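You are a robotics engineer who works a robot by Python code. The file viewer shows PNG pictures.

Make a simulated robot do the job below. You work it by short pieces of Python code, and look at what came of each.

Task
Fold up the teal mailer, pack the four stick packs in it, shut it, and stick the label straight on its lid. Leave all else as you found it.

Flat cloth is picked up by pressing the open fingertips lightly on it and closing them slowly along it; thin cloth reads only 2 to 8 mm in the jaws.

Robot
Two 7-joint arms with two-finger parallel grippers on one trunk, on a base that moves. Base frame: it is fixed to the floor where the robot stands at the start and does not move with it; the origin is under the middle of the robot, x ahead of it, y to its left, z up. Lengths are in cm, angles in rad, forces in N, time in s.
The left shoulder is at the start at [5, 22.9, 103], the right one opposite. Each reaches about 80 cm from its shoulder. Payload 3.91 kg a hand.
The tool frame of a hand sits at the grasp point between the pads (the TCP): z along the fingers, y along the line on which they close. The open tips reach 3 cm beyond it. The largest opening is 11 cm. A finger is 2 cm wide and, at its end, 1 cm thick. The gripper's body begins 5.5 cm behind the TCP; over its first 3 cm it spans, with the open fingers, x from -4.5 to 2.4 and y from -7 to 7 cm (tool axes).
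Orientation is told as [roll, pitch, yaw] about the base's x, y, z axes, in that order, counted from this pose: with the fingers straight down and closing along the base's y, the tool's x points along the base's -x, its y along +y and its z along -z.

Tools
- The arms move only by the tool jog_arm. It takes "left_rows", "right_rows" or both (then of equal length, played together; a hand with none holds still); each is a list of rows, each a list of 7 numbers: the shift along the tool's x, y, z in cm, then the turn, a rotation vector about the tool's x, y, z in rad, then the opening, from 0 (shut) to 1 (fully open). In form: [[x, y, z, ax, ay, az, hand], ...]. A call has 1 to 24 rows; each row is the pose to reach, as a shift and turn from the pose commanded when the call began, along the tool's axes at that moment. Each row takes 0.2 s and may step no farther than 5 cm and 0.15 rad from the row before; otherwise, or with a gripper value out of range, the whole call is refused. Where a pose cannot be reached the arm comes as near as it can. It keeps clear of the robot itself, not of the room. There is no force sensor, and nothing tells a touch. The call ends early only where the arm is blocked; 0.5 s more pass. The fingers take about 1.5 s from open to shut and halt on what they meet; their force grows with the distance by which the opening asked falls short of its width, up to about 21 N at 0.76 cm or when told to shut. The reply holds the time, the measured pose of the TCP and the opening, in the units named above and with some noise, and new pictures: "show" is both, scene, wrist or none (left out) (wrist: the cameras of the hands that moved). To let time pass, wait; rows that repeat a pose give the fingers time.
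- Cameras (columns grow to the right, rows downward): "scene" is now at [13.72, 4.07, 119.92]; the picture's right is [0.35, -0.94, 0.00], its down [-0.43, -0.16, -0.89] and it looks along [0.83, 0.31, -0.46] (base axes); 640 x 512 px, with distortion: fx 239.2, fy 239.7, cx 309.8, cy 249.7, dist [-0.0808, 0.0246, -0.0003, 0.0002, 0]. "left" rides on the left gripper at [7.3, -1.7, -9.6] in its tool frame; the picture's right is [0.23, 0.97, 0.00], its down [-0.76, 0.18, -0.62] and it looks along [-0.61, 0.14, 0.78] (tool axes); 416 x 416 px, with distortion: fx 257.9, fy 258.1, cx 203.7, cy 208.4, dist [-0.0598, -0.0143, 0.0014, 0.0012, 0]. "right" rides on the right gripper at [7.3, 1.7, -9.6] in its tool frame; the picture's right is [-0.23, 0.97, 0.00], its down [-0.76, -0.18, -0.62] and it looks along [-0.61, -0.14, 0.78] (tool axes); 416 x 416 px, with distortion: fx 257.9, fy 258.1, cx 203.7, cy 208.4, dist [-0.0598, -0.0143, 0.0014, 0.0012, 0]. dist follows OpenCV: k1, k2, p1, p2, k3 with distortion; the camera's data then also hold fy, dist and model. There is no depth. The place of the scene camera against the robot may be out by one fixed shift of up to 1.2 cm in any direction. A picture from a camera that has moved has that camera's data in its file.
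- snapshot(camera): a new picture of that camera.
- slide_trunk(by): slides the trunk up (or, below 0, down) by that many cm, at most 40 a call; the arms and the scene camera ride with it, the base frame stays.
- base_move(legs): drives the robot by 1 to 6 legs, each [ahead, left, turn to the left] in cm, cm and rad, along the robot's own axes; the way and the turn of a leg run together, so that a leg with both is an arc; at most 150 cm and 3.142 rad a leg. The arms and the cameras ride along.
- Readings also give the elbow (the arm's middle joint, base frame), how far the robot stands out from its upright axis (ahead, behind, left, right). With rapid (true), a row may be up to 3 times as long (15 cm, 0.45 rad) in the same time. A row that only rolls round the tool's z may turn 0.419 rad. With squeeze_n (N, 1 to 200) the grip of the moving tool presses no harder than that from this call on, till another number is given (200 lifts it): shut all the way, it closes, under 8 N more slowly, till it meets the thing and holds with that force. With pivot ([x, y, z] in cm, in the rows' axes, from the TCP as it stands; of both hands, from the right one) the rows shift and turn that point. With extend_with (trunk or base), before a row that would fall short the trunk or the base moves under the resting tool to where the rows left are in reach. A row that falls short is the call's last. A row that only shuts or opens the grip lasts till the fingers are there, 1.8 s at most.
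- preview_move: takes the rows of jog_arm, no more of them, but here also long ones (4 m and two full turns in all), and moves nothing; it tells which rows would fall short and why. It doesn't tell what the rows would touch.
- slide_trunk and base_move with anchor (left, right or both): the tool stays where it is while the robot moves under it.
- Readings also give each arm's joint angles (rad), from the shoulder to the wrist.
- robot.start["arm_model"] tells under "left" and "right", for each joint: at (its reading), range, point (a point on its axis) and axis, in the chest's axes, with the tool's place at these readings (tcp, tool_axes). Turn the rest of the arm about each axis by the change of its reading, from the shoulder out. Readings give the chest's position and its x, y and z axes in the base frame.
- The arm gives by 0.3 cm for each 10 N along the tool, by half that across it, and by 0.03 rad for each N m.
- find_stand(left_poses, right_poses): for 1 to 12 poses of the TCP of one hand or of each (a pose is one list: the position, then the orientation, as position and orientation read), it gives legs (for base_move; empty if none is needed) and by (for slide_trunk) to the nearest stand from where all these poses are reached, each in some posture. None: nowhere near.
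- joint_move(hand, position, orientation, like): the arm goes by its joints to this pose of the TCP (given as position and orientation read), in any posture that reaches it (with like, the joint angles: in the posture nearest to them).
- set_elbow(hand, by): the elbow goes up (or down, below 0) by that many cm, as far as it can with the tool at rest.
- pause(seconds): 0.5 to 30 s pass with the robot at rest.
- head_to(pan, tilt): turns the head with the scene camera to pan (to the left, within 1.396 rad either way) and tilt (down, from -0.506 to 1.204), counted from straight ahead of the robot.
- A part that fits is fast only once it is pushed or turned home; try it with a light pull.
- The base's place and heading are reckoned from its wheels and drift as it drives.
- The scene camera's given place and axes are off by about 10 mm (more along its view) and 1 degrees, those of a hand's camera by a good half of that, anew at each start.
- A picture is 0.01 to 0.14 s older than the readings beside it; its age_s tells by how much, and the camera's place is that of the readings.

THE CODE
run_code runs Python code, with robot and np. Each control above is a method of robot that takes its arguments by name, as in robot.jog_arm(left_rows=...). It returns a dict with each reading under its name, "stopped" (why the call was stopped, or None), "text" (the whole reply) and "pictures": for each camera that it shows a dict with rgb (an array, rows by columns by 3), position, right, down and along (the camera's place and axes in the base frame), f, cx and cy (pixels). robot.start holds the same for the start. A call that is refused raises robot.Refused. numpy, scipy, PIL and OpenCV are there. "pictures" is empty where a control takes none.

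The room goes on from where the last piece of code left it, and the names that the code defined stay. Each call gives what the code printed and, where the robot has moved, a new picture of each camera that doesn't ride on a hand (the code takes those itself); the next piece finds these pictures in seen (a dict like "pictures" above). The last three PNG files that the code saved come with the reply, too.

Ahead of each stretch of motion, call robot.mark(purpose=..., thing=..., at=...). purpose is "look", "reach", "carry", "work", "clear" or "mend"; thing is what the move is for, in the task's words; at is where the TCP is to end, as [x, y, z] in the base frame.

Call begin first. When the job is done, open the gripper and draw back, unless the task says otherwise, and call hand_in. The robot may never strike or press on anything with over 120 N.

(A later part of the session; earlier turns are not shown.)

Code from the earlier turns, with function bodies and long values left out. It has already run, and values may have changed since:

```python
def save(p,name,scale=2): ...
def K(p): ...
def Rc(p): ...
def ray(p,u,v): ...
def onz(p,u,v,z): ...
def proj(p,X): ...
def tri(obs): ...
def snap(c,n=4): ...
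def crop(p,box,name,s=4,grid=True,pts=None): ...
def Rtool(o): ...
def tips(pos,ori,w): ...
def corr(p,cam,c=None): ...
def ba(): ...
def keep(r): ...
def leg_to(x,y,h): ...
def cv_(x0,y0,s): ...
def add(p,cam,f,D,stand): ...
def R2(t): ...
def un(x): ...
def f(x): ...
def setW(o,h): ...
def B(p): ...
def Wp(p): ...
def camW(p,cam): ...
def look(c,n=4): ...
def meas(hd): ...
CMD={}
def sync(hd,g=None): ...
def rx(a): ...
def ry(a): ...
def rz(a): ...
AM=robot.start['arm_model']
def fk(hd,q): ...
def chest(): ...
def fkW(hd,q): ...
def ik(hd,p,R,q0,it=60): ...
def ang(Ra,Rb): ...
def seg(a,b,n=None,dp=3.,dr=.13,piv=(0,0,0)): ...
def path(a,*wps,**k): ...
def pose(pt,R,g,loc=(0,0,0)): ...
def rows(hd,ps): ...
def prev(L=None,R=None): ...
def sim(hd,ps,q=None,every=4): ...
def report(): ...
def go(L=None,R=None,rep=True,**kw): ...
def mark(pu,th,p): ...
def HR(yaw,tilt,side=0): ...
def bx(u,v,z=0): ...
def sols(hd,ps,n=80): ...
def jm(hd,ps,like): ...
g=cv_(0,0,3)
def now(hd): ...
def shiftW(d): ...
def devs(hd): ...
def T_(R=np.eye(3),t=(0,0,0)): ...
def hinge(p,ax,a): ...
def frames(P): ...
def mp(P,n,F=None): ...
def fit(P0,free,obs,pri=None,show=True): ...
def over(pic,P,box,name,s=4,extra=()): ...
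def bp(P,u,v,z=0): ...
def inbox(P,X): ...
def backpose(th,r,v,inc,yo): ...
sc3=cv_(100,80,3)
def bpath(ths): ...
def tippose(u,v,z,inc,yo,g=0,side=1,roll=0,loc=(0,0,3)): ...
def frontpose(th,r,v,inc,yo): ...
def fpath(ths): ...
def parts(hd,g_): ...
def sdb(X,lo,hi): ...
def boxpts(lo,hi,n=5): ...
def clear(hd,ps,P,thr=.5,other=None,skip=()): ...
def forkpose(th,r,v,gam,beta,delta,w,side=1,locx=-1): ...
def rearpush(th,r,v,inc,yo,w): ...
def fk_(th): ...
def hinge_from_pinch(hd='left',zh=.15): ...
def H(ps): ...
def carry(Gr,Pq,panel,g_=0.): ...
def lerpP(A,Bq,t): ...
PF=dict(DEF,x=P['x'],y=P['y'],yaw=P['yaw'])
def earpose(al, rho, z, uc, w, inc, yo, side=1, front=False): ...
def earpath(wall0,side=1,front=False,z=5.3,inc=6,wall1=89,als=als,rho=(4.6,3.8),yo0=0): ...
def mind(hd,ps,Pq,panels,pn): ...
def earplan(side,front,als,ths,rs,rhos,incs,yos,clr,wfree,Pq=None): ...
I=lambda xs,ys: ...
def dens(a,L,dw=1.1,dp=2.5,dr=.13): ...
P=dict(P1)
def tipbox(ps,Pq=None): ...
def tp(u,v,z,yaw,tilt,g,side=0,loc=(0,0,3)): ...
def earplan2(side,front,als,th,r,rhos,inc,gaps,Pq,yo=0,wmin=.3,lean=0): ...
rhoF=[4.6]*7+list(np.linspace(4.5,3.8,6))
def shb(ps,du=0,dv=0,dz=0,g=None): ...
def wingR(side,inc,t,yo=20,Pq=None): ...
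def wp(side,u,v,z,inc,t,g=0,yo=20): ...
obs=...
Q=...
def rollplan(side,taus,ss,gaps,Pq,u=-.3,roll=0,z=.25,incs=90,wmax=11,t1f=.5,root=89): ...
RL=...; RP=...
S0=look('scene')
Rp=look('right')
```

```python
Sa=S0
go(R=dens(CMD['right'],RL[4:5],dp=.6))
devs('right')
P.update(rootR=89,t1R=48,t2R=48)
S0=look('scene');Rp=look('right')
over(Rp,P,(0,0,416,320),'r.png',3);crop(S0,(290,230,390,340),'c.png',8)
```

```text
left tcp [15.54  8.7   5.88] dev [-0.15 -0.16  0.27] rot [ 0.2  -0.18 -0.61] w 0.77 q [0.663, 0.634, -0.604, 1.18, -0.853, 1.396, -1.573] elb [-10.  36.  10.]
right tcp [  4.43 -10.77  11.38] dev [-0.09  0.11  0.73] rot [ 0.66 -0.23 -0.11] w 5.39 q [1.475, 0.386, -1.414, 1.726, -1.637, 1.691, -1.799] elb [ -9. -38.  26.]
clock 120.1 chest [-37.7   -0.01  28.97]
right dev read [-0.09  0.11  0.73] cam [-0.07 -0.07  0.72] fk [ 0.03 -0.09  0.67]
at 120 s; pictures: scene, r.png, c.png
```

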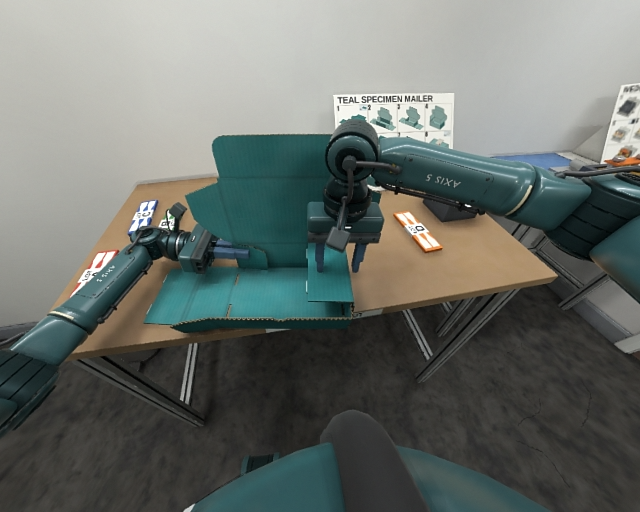

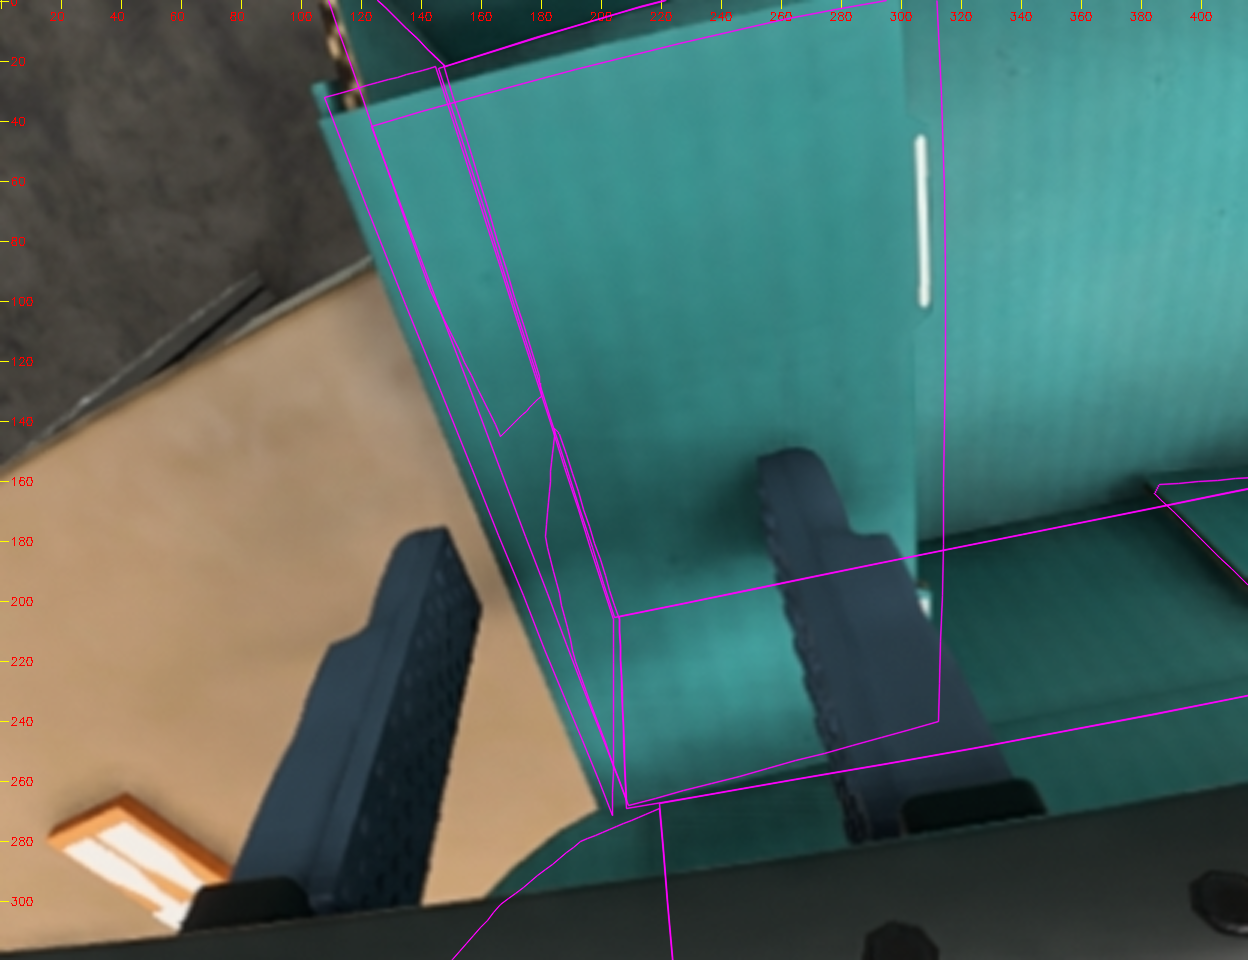

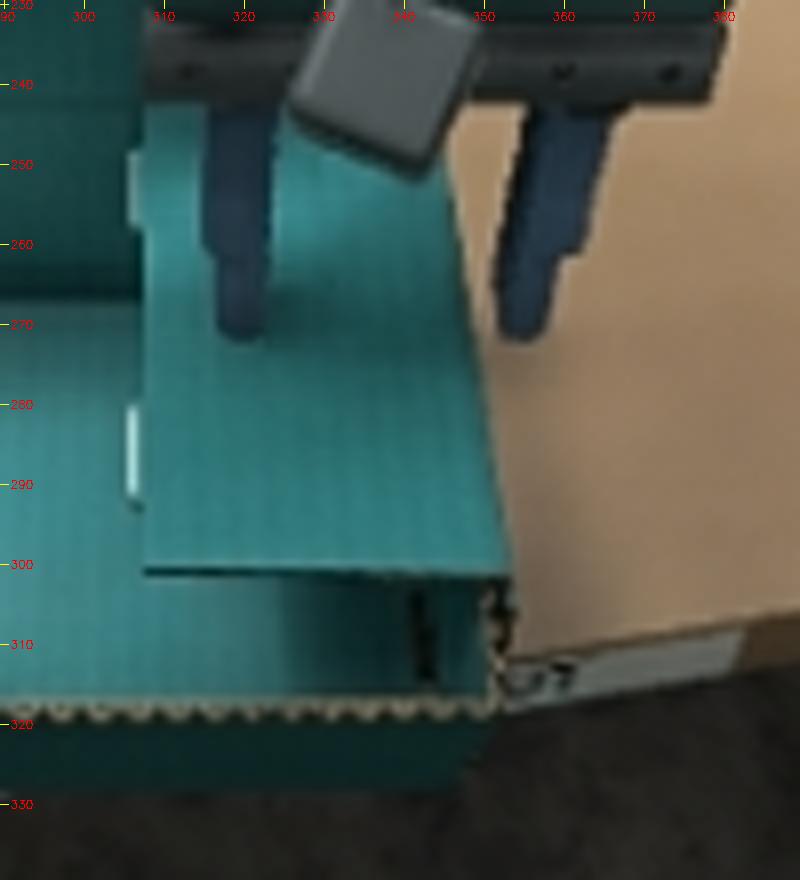

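```python
Lp=look('left')
obs=[(Rp,g,{'stpR':(314,86)}),(S0,cv_(290,230,8),{'wfR':(144,573),'fwR':(495,706),'cfR':(455,788)})]
P.update(t1R=8,t2R=84,front=75,x=6.3,y=-.95,yaw=-9.8);PF.update(x=6.3,y=-.95,yaw=-9.8)
over(S0,P,(100,80,480,450),'s.png',3);over(Lp,P,(0,0,416,320),'l.png',3)
print(tipbox(CMD['left']))
EL,ELP=earplan2(1,False,[153,128,97],[85,79,74],5.1,[3.95,4.25,4.6],6,[.2,.5,.9],P)
relL=[EL[0],EL[1],shb(EL[2],0,.5)]
EFL,EFLP=earplan2(1,True,[-24,-6,10,27,44,62,80,97,113,128,141,153,164],75,np.linspace(4.0,4.3,13),rhoF,20,[1]*6+[.9,.8,.6,.45,.3,.2,.1],P,lean=-15)
f0L=shb(EFL[0],-.2,.7,0)
x1=tippose(5.5,16.3,5.4,7,0,g=.4); x2=tippose(-4,21.5,5.4,13,0,g=.15); x3=shb(f0L,.3,4.6,.8)
AL=dens(CMD['left'],relL)+path(relL[-1],x1,x2,x3,dp=3.2)
Pq=dict(P,back=75,beL=90)
for i,a in enumerate(AL): print(i,tipbox(a).round(1),'%.1f'%(a[2]*11),clear('left',a,Pq,.9))
for e,q_ in zip(EFL,EFLP): print(q_['feL'],tipbox(e).round(2),'w %.1f'%(e[2]*11),clear('left',e,dict(q_,back=75,beL=90),.6,other=CMD['right']))
sim('left',AL+seg(x3,f0L)+EFL,every=3)
```

```text
[7.57 8.28 5.1 ]
0 [7.5 8.4 5.2] 0.8 tip-/back 0.0, fing-/back -0.4, tip+/beL 0.5, fing+/beL -0.7, tip-/beL 0.5, fing-/beL -0.8
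1 [7.5 8.5 5.3] 1.5 tip-/back -0.2, fing-/back -0.6, fing-/lid 0.8, tip+/beL 0.4, fing+/beL -0.7, tip-/beL 0.4, fing-/beL -0.7
2 [7.5 8.6 5.3] 2.3 tip-/back -0.5, fing-/back -0.6, tip-/lid 0.8, fing-/lid 0.7, tip+/beL 0.3, fing+/beL -0.6, tip-/beL 0.3, fing-/beL -0.7, fing-/dustL 0.9
3 [7.5 9.1 5.6] 3.1 tip-/back -0.6, fing-/back -0.1, tip-/lid 0.6, tip+/beL -0.2, fing+/beL -0.2, tip-/beL -0.2, fing-/beL -0.2, tip-/dustL 0.7, fing-/dustL 0.8
4 [7.6 9.6 5.8] 3.9 tip-/back -0.2, fing-/back 0.4, tip-/lid 0.4, tip+/beL -0.6, fing+/beL 0.3, tip-/beL -0.1, fing-/beL 0.3, tip-/dustL 0.5, fing-/dustL 0.8
5 [ 7.8 10.9  6. ] 4.7 tip-/back 0.2, tip-/lid 0.4, tip+/beL -0.5, tip-/beL 0.3, tip-/dustL 0.5
6 [ 8.  12.1  6.2] 5.4 tip-/back 0.7, tip+/beL 0.0, tip-/beL 0.9, tip-/dustL 0.8
7 [ 6.7 14.2  5.7] 4.9 
8 [ 5.5 16.3  5.2] 4.4 
9 [ 3.1 17.6  5.2] 3.7 
10 [ 0.7 18.9  5.2] 3.0 
11 [-1.6 20.2  5.2] 2.3 
12 [-4.  21.5  5.2] 1.7 
13 [-6.6 21.3  4.7] 1.2 
14 [-9.3 21.1  4.3] 0.8 
15 [-11.9  21.    3.9] 0.3 
-24 [-11.98  15.67   3.07] w 0.3 tip+/feL 0.3, fing+/feL 0.3, tip-/feL -0.5, fing-/feL -0.2
-6 [-10.65  16.3    3.45] w 0.3 tip-/feL -0.2, fing-/feL -0.4
10 [-9.62 16.46  3.75] w 0.7 tip-/feL 0.0, fing-/feL -0.0
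27 [-8.99 16.27  3.95] w 2.0 tip-/feL 0.0
44 [-8.4  15.67  4.14] w 3.3 tip-/feL 0.2
62 [-7.87 14.62  4.3 ] w 4.4 tip-/feL 0.1
80 [-7.49 13.24  4.43] w 5.0 tip-/feL 0.1
97 [-7.39 11.88  4.48] w 5.0 tip-/feL 0.1
113 [-7.41 10.77  4.5 ] w 4.5 tip+/front 0.6, tip-/feL 0.1
128 [-7.58  9.82  4.48] w 3.9 tip+/front 0.4, fing+/front 0.5, tip+/feL 0.6, tip-/feL 0.1
141 [-7.81  9.14  4.45] w 3.1 tip+/front 0.3, fing+/front 0.3, tip+/feL 0.4, fing+/feL 0.4, tip-/feL 0.1
153 [-8.1   8.66  4.39] w 2.4 tip+/front 0.2, fing+/front 0.1, tip+/feL 0.4, fing+/feL 0.3, tip-/feL 0.1
164 [-8.4   8.36  4.34] w 1.6 tip+/front 0.1, fing+/front 0.0, tip+/feL 0.4, fing+/feL 0.2, tip-/feL 0.1
0 err 0.000 [ 0.65  0.64 -0.6   1.18 -0.85  1.39 -1.57] elb [-10.  37.  10.] wr [19. 28.  8.]
3 err 0.000 [ 0.65  0.65 -0.59  1.18 -0.84  1.4  -1.57] elb [-10.  37.  10.] wr [19. 28.  8.]
6 err 0.000 [ 0.68  0.68 -0.58  1.11 -0.82  1.48 -1.59] elb [-9. 38. 11.] wr [20. 31.  9.]
9 err 0.000 [ 0.53  0.85 -0.51  1.24 -0.76  1.51 -1.62] elb [-13.  42.  12.] wr [16. 37.  9.]
12 err 0.000 [ 0.25  1.1  -0.39  1.49 -0.66  1.45 -1.68] elb [-19.  48.  15.] wr [10. 42. 10.]
15 err 0.000 [-0.76  1.45  0.24  1.86 -0.41  1.09 -2.21] elb [-25.  52.  25.] wr [-0. 42. 11.]
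18 err 0.000 [-0.92  1.74  0.18  1.98 -0.04  0.85 -2.53] elb [-19.  51.  31.] wr [-1. 37. 11.]
21 err 0.000 [-1.    1.84  0.26  1.9   0.07  0.89 -2.56] elb [-16.  50.  32.] wr [ 2. 37. 11.]
24 err 0.000 [-1.07  1.95  0.33  1.92  0.2   0.82 -2.61] elb [-13.  48.  33.] wr [ 3. 34. 12.]
27 err 0.000 [-1.12  2.03  0.37  1.99  0.31  0.72 -2.69] elb [-11.  47.  34.] wr [ 2. 31. 12.]
30 err 0.000 [-1.13  2.04  0.37  2.03  0.36  0.67 -2.74] elb [-11.  46.  34.] wr [ 1. 29. 12.]
at 120 s; pictures: s.png, l.png
```

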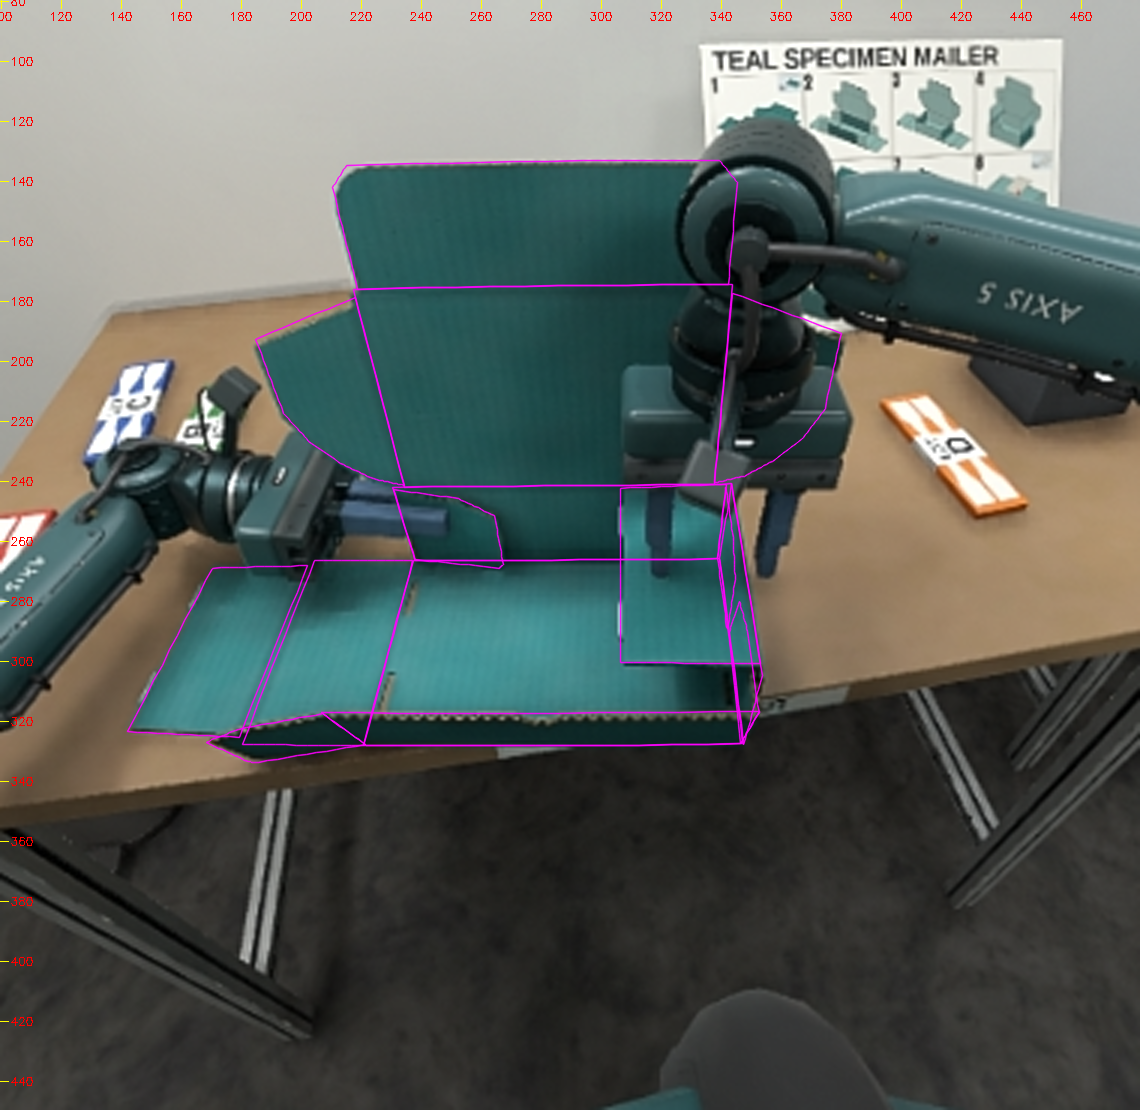

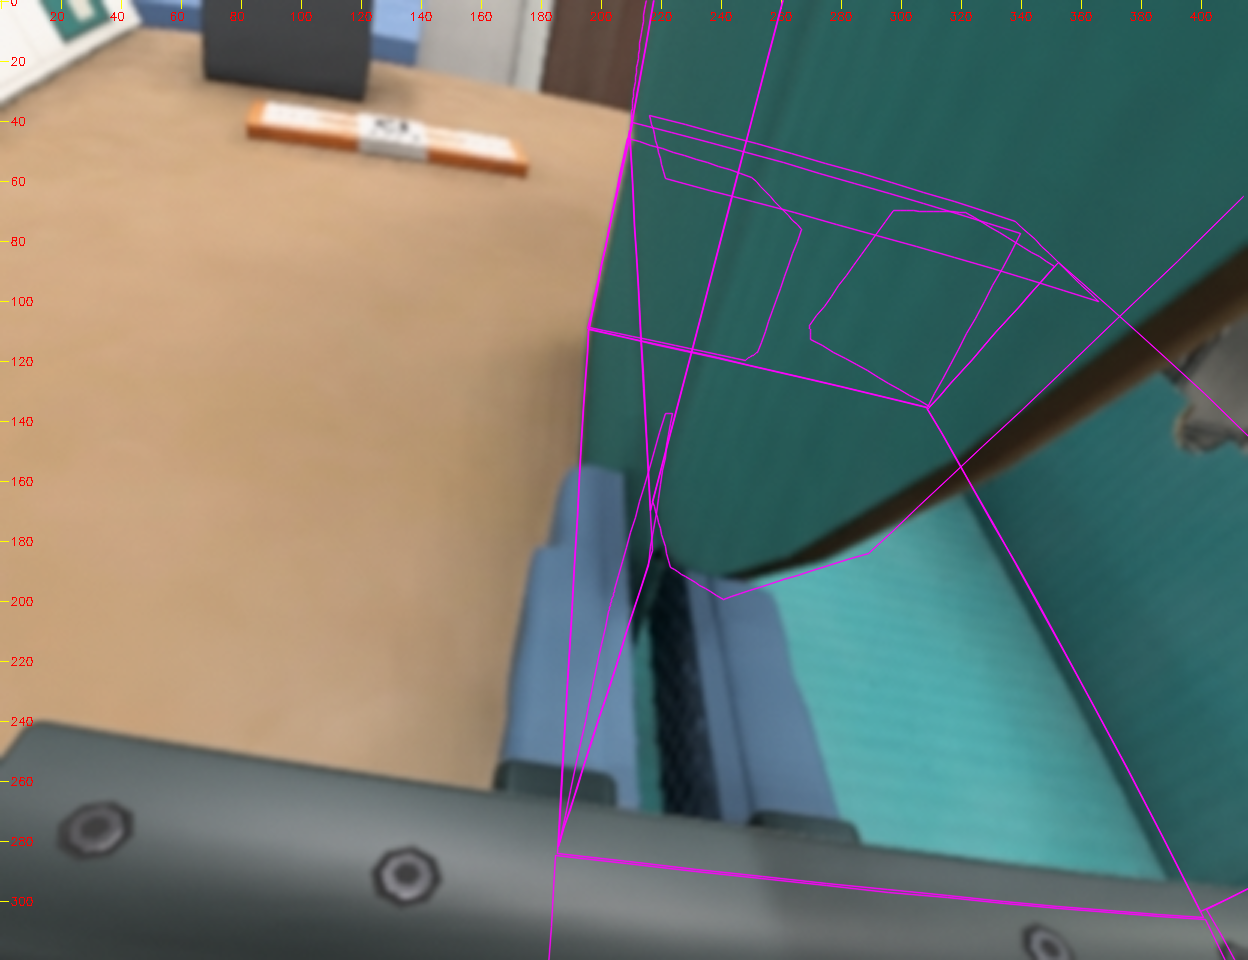

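```python
for inc,yo in[(30,0),(20,10),(30,12),(10,10)]:
    EFL,EFLP=earplan2(1,True,[-24,-6,10,27,44,62,80,97,113,128,141,153,164],75,np.linspace(3.7,4.1,13),rhoF,inc,[1]*6+[.9,.8,.6,.45,.3,.2,.1],P,lean=-15,yo=np.r_[[0]*1,np.linspace(0,0,12)] if yo==0 else np.r_[[-yo]*4,np.linspace(-yo,0,5),[0]*4])
    f0L=shb(EFL[0],-.2,.7,0)
    x2=tippose(-4,21,5.4,inc*.7,-yo,g=.15); x3=shb(f0L,.3,4,.8)
    AL=dens(CMD['left'],relL)+path(relL[-1],x1,x2,x3,dp=3.2)
    print(inc,yo);sim('left',AL+seg(x3,f0L)+EFL,every=6)
print(np.array(AM['left']['range']))
```

```text
30 0
0 err 0.000 [ 0.65  0.64 -0.6   1.18 -0.85  1.39 -1.57] elb [-10.  37.  10.] wr [19. 28.  8.]
6 err 0.000 [ 0.68  0.68 -0.58  1.11 -0.82  1.48 -1.59] elb [-9. 38. 11.] wr [20. 31.  9.]
12 err 0.000 [ 0.29  1.17 -0.43  1.58 -0.74  1.38 -1.61] elb [-19.  49.  17.] wr [ 9. 41. 13.]
18 err 0.000 [-0.4   1.65 -0.22  2.1  -0.41  0.7  -2.17] elb [-22.  52.  30.] wr [-2. 36. 14.]
24 err 0.000 [ 0.04  1.28 -0.34  2.03 -0.94  0.92 -1.62] elb [-22.  51.  19.] wr [ 2. 33. 15.]
30 err 0.000 [ 0.15  1.2  -0.47  2.14 -1.13  0.84 -1.43] elb [-21.  49.  17.] wr [-0. 28. 15.]
20 10
0 err 0.000 [ 0.65  0.64 -0.6   1.18 -0.85  1.39 -1.57] elb [-10.  37.  10.] wr [19. 28.  8.]
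6 err 0.000 [ 0.68  0.68 -0.58  1.11 -0.82  1.48 -1.59] elb [-9. 38. 11.] wr [20. 31.  9.]
12 err 0.000 [ 0.44  1.02 -0.5   1.37 -0.74  1.65 -1.68] elb [-16.  46.  14.] wr [13. 41. 11.]
18 err 0.000 [-0.05  1.28 -0.33  1.89 -0.73  1.18 -1.97] elb [-23.  51.  19.] wr [ 2. 36. 11.]
24 err 0.000 [ 0.13  1.16 -0.39  1.86 -0.82  1.14 -1.8 ] elb [-21.  49.  16.] wr [ 5. 34. 12.]
30 err 0.000 [ 0.09  1.13 -0.44  2.03 -0.91  0.9  -1.69] elb [-22.  49.  15.] wr [ 1. 29. 12.]
30 12
0 err 0.000 [ 0.65  0.64 -0.6   1.18 -0.85  1.39 -1.57] elb [-10.  37.  10.] wr [19. 28.  8.]
6 err 0.000 [ 0.68  0.68 -0.58  1.11 -0.82  1.48 -1.59] elb [-9. 38. 11.] wr [20. 31.  9.]
12 err 0.000 [ 0.5   1.05 -0.54  1.42 -0.82  1.64 -1.64] elb [-16.  46.  15.] wr [14. 39. 13.]
18 err 0.000 [-0.01  1.38 -0.36  2.01 -0.84  1.06 -1.85] elb [-22.  51.  22.] wr [ 1. 35. 15.]
24 err 0.000 [ 0.17  1.23 -0.41  1.97 -0.97  1.06 -1.64] elb [-21.  50.  18.] wr [ 4. 33. 16.]
30 err 0.000 [ 0.16  1.2  -0.48  2.14 -1.12  0.83 -1.43] elb [-21.  49.  17.] wr [-0. 28. 15.]
10 10
0 err 0.000 [ 0.65  0.64 -0.6   1.18 -0.85  1.39 -1.57] elb [-10.  37.  10.] wr [19. 28.  8.]
6 err 0.000 [ 0.68  0.68 -0.58  1.11 -0.82  1.48 -1.59] elb [-9. 38. 11.] wr [20. 31.  9.]
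12 err 0.000 [ 0.42  0.97 -0.49  1.3  -0.67  1.7  -1.72] elb [-16.  45.  13.] wr [13. 41.  8.]
18 err 0.000 [-0.02  1.13 -0.33  1.76 -0.68  1.35 -2.02] elb [-23.  49.  15.] wr [ 4. 37.  8.]
24 err 0.000 [ 0.12  1.04 -0.37  1.74 -0.73  1.27 -1.9 ] elb [-21.  47.  13.] wr [ 6. 35.  9.]
30 err 0.000 [ 0.04  1.01 -0.39  1.91 -0.78  1.04 -1.85] elb [-22.  47.  12.] wr [ 2. 30.  8.]
[[-1.15  2.97]
 [-0.4   2.57]
 [-2.57  2.57]
 [ 0.03  2.51]
 [-2.86  2.86]
 [-2.01  2.01]
 [-3.    3.  ]]
at 120 s; pictures: none, as the robot has not moved
```

```python
EFL,EFLP=earplan2(1,True,[-26,-6,10,27,44,62,80,97,113,128,141,153,164],75,np.linspace(4.4,4.6,13),rhoF,12,[1]*6+[.9,.8,.6,.45,.3,.2,.1],P,lean=-15,yo=[-5]*4+[-4,-3,-2,-1,0,0,0,0,0])
f0L=shb(EFL[0],-.2,.7,0)
x2=tippose(-4,21,5.2,9,-5,g=.15); x3=shb(f0L,0,4.4,.5)
AL=dens(CMD['left'],relL)+path(relL[-1],x1,x2,x3,dp=3.2)
bad=0
for i,a in enumerate(AL+seg(x3,f0L,4)):
    c=clear('left',a,Pq,.9)
    if i>6: print(i,tipbox(a).round(1),'%.1f'%(a[2]*11),c)
    bad+=bool(c) and 6<i<len(AL)
sim('left',AL+seg(x3,f0L)+EFL,every=5)
if not bad:
    mark('reach','front left ear of the teal mailer',f0L[0])
    go(L=AL)
    P.update(back=76,beL=90)
    S0=look('scene');Lp=look('left')
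    over(S0,P,(100,80,480,450),'s.png',3);over(Lp,P,(0,0,416,320),'l.png',3)
```

```text
7 [ 6.7 14.2  5.7] 4.9 
8 [ 5.5 16.3  5.2] 4.4 
9 [ 3.1 17.5  5.1] 3.7 
10 [ 0.7 18.6  5.1] 3.0 
11 [-1.6 19.8  5. ] 2.3 
12 [-4. 21.  5.] 1.7 
13 [-6.8 20.9  4.6] 1.2 
14 [-9.6 20.8  4.3] 0.8 
15 [-12.4  20.8   3.9] 0.3 
16 [-12.4  19.7   3.8] 0.3 
17 [-12.4  18.6   3.7] 0.3 tip-/feL 0.8
18 [-12.4  17.5   3.6] 0.3 tip-/feL 0.8
19 [-12.4  16.4   3.4] 0.3 tip-/feL 0.7, fing-/feL 0.2
0 err 0.000 [ 0.65  0.64 -0.6   1.18 -0.85  1.39 -1.57] elb [-10.  37.  10.] wr [19. 28.  8.]
5 err 0.000 [ 0.67  0.67 -0.58  1.15 -0.83  1.44 -1.58] elb [-10.  37.  10.] wr [20. 30.  8.]
10 err 0.000 [ 0.48  0.9  -0.49  1.28 -0.73  1.56 -1.65] elb [-15.  43.  12.] wr [15. 39.  8.]
15 err 0.000 [-0.26  1.29 -0.15  1.74 -0.51  1.33 -2.15] elb [-25.  51.  20.] wr [ 2. 43.  9.]
20 err 0.000 [-0.03  1.17 -0.3   1.77 -0.64  1.27 -1.99] elb [-23.  50.  16.] wr [ 4. 38.  9.]
25 err 0.000 [ 0.07  1.09 -0.37  1.85 -0.72  1.11 -1.87] elb [-22.  48.  14.] wr [ 4. 33. 10.]
30 err 0.000 [ 0.05  1.06 -0.41  1.95 -0.78  0.99 -1.82] elb [-22.  48.  13.] wr [ 2. 30.  9.]
left tcp [-1.88 24.39  4.91] dev [-0.11 -0.09  0.11] rot [ 0.36 -0.13 -0.24] w 0.25 q [-0.255, 1.316, -0.171, 1.754, -0.497, 1.314, -2.162] elb [-24.  51.  20.]
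right tcp [  4.43 -10.82  11.02] dev [-0.09  0.07  0.37] rot [ 0.17 -0.03  0.18] w 5.36 q [1.473, 0.382, -1.421, 1.724, -1.642, 1.693, -1.801] elb [ -9. -38.  26.]
clock 124.8 chest [-37.66  -0.03  29.01]
at 125 s; pictures: scene, s.png, l.png
```

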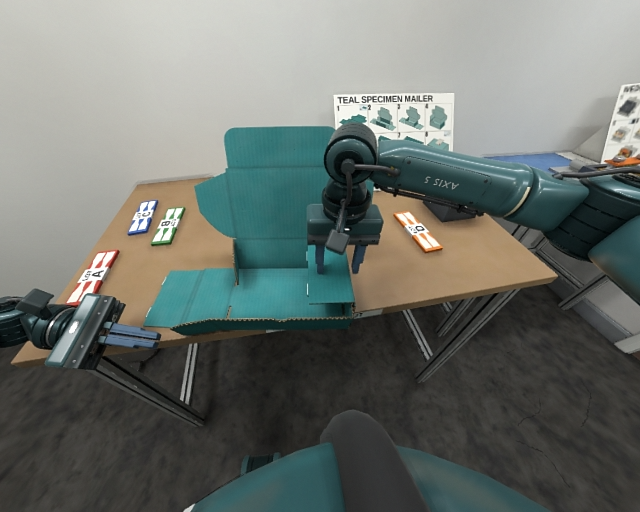

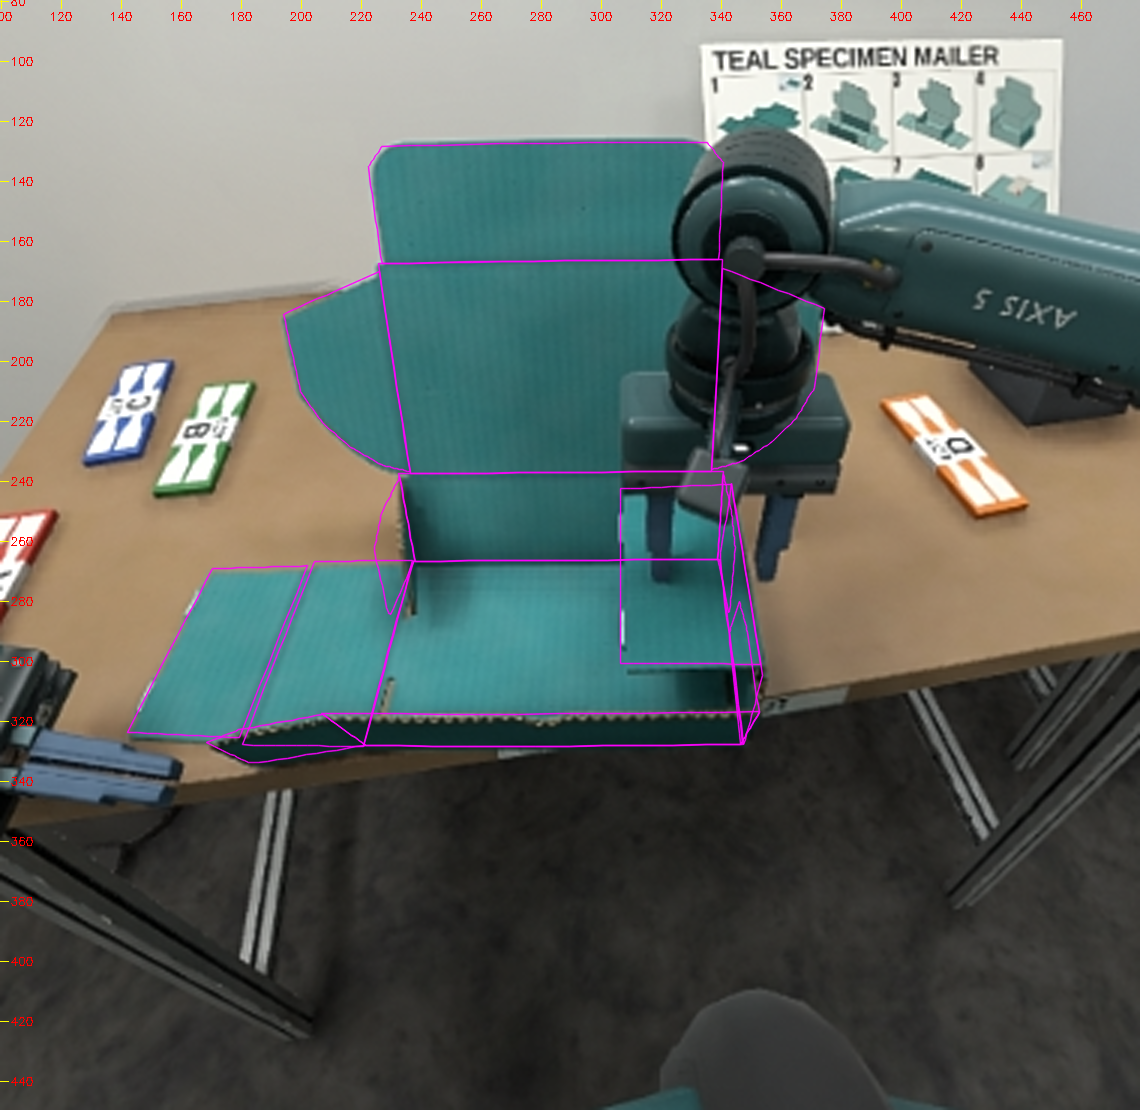

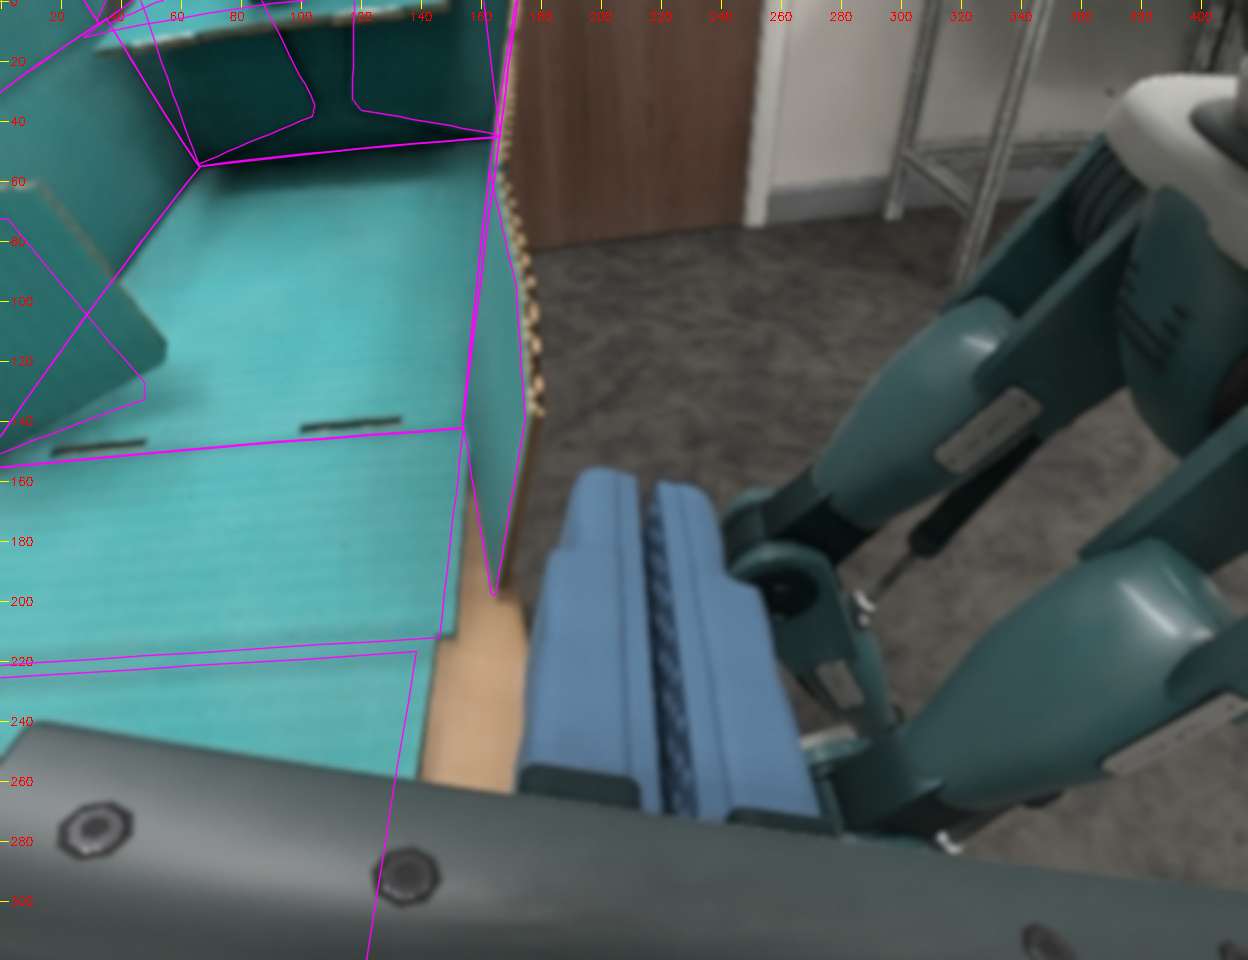

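```python
obs=[(Lp,g,{'stpL':(455,636),'cfL':(468,428),'sfL':(351,424),'sbL':(99,447),'eAL':(541,413),'fe0L':(502,597),'bAL':(38,183),'beL':(163,358)}),(S0,sc3,{'wfL':(130,738),'wbL':(213,573),'fwR':(760,720),'dfL':(283,313),'wfR':(628,670)})]
Q=fit(P,['x','y','yaw','front','back','feL','beL','t2R'],obs)
if abs(Q['x']-P['x'])<.5 and abs(Q['y']-P['y'])<.5 and abs(Q['yaw']-P['yaw'])<1.5:
    P=Q;PF.update(x=P['x'],y=P['y'],yaw=P['yaw'])
    EFL,EFLP=earplan2(1,True,[-26,-6,10,27,44,62,80,97,113,128,141,153,164],P['front'],np.linspace(4.4,4.6,13),rhoF,12,[1]*6+[.9,.8,.6,.45,.3,.2,.1],P,lean=-15,yo=[-5]*4+[-4,-3,-2,-1,0,0,0,0,0])
    f0L=shb(EFL[0],-.1,.7,0)
    mark('work','fold front left ear of the teal mailer',EFL[-1][0])
    go(L=seg(CMD['left'],f0L)+dens(f0L,EFL[1:8]))
    P.update(feL=96)
    S0=look('scene');Lp=look('left')
    over(S0,P,(100,80,480,450),'s.png',3);over(Lp,P,(0,0,416,320),'l.png',3)
```

```text
{'x': '6.11±0.13', 'y': '-1.01±0.09', 'yaw': '-9.49±0.38', 'front': '73.10±1.52', 'back': '75.08±0.82', 'feL': '-8.87±1.27', 'beL': '104.05±2.91', 't2R': '87.49±2.87'}
res [-0.5 -0.7  0.4 -0.6  0.1 -0.1 -0.  -0.1  0.2  0.6 -0.4 -0.2 -0.3  0.7  0.8 -0.5 -0.9 -0.3 -0.5 -0.4  1.1 -0.5  0.4  0.7 -1.5  0.1]
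left tcp [ 0.8  14.87  5.84] dev [-0.06  0.07  0.11] rot [ 0.11  0.12 -0.34] w 4.96 q [0.052, 1.101, -0.365, 1.871, -0.714, 1.098, -1.866] elb [-22.  48.  14.]
right tcp [  4.42 -10.92  11.12] dev [-0.1  -0.04  0.47] rot [-0.1   0.08  0.24] w 5.32 q [1.471, 0.382, -1.422, 1.724, -1.642, 1.696, -1.801] elb [ -9. -38.  26.]
clock 127.4 chest [-37.65  -0.03  29.01]
at 127 s; pictures: scene, s.png, l.png
```

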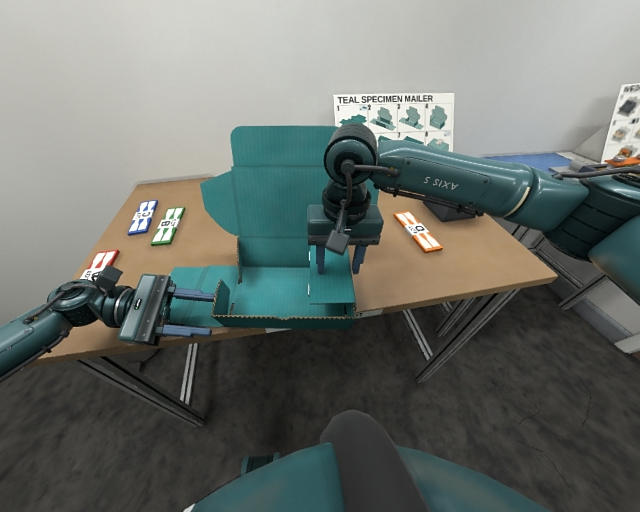

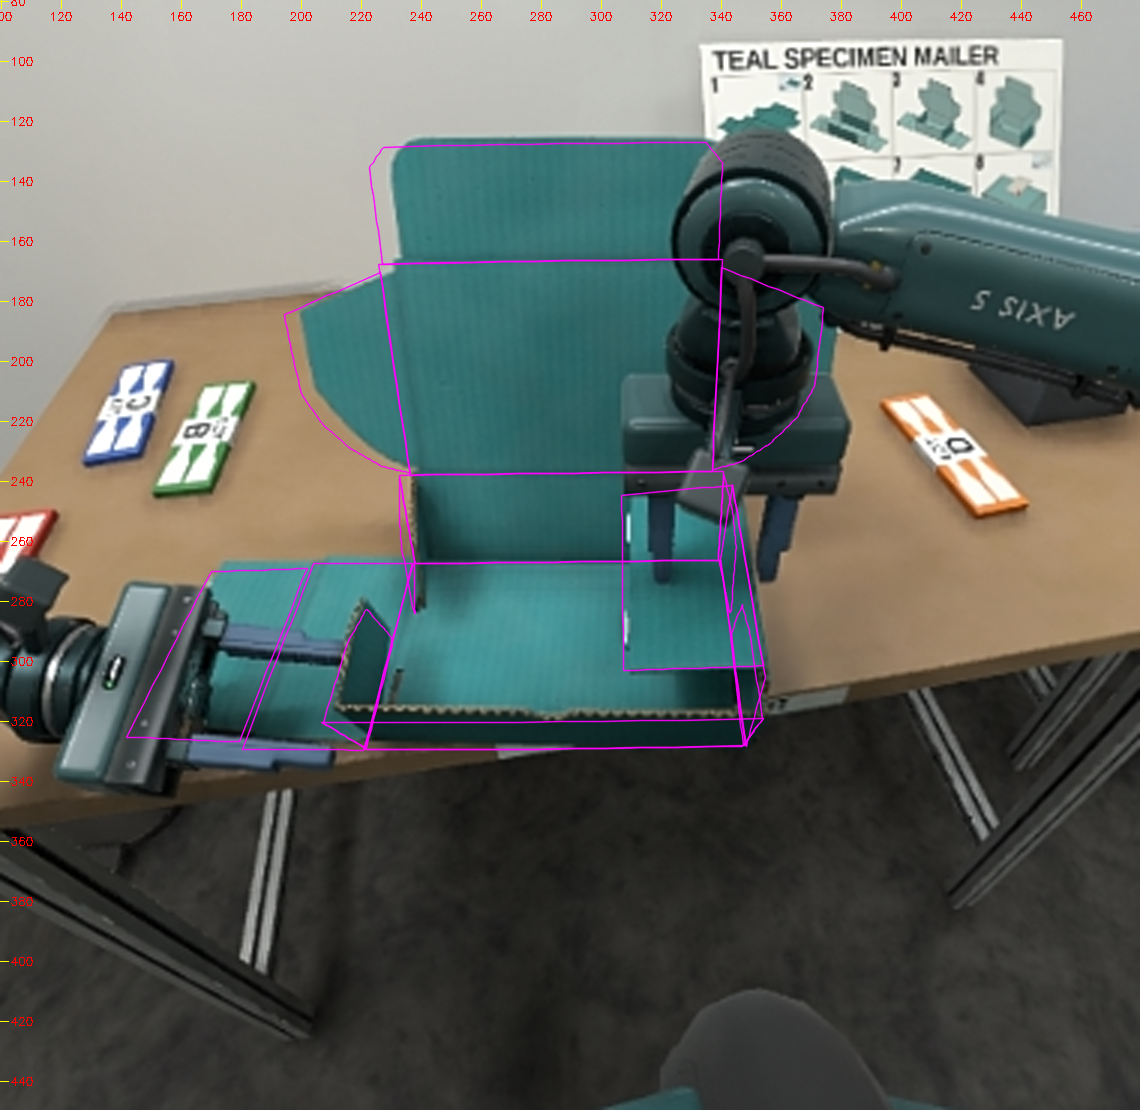

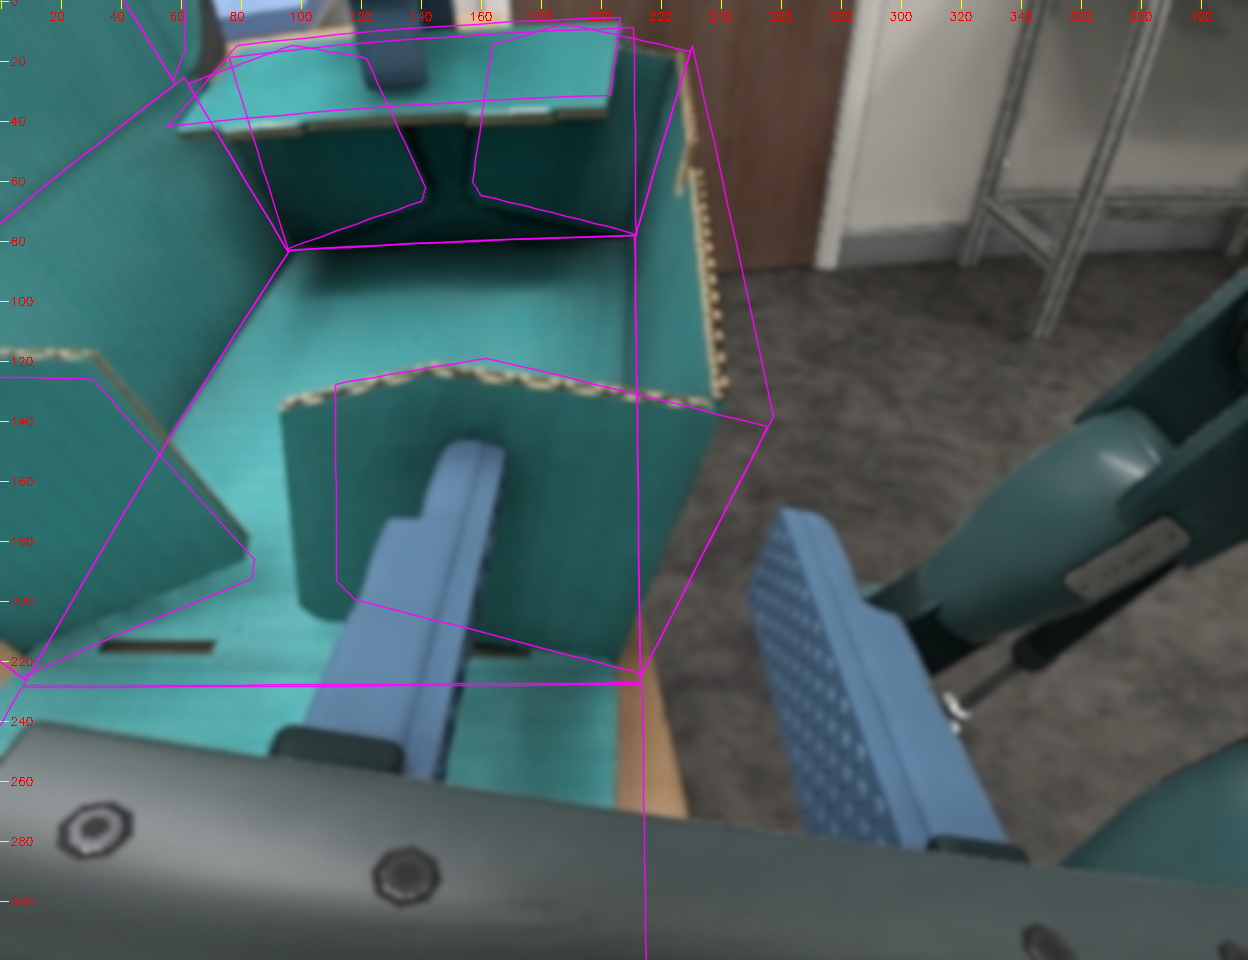

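```python
obs=[(Lp,g,{'fwL':(724,400),'cfL':(618,668),'sbL':(157,647),'eAL':(281,406),'eBL':(440,367),'bAL':(95,354),'beL':(247,556),'fwR':(682,55),'wfR':(606,108),'wbR':(177,131)}),(S0,sc3,{'wbL':(222,561),'fwR':(762,714),'dfL':(300,310),'wfR':(628,672),'fwL':(335,707)})]
Q=fit(P,['x','y','yaw','front','back','feL','beL','t2R'],obs)
if abs(Q['x']-P['x'])<1 and abs(Q['y']-P['y'])<1 and abs(Q['yaw']-P['yaw'])<3:
    P=Q;PF.update(x=P['x'],y=P['y'],yaw=P['yaw'])
    EFL,EFLP=earplan2(1,True,[105,117,129,141,153,164],P['front'],4.6,np.linspace(4.5,3.8,6),12,[.7,.55,.4,.3,.2,.1],P,lean=-(90-P['front']))
    F=frames(P);pinL=pose((F['front']@[-12.4,8.35,.2,1])[:3],EFL[-1][1],0,(0,0,3))
    print(tipbox(EFL[-1]),tipbox(pinL))
    go(L=dens(CMD['left'],EFL)+[(pinL[0],pinL[1],.06),pinL])
    P.update(feL=174)
    S0=look('scene');Lp=look('left')
    over(S0,P,(100,80,480,450),'s.png',3);over(Lp,P,(0,0,416,320),'l.png',3)
```

```text
{'x': '6.29±0.08', 'y': '-1.60±0.09', 'yaw': '-10.85±0.27', 'front': '74.98±0.81', 'back': '75.80±0.78', 'feL': '89.19±1.74', 'beL': '105.99±2.36', 't2R': '90.60±0.99'}
res [-0.2  0.4 -0.2  0.3 -0.3  0.3  0.8  0.  -0.9  0.2 -0.4  1.   0.3 -1.2  0.6 -2.2 -0.1 -0.3  0.   0.3  0.9  0.6  2.2 -0.1 -0.4  0.1  1.  -0.1 -1.3
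  0.4]
[-8.5   8.36  4.63] [-8.8   8.35  4.54]
left tcp [-0.36 11.12  5.51] dev [ 0.03 -0.05  0.16] rot [ 0.2   0.13 -0.13] w 0.73 q [0.086, 1.045, -0.429, 1.943, -0.796, 1.009, -1.803] elb [-22.  47.  13.]
right tcp [  4.38 -11.    10.8 ] dev [-0.13 -0.12  0.15] rot [-0.03  0.18 -0.05] w 5.43 q [1.471, 0.382, -1.424, 1.724, -1.644, 1.696, -1.799] elb [ -9. -38.  26.]
clock 134.1 chest [-37.65  -0.04  29.01]
at 134 s; pictures: scene, s.png, l.png
```

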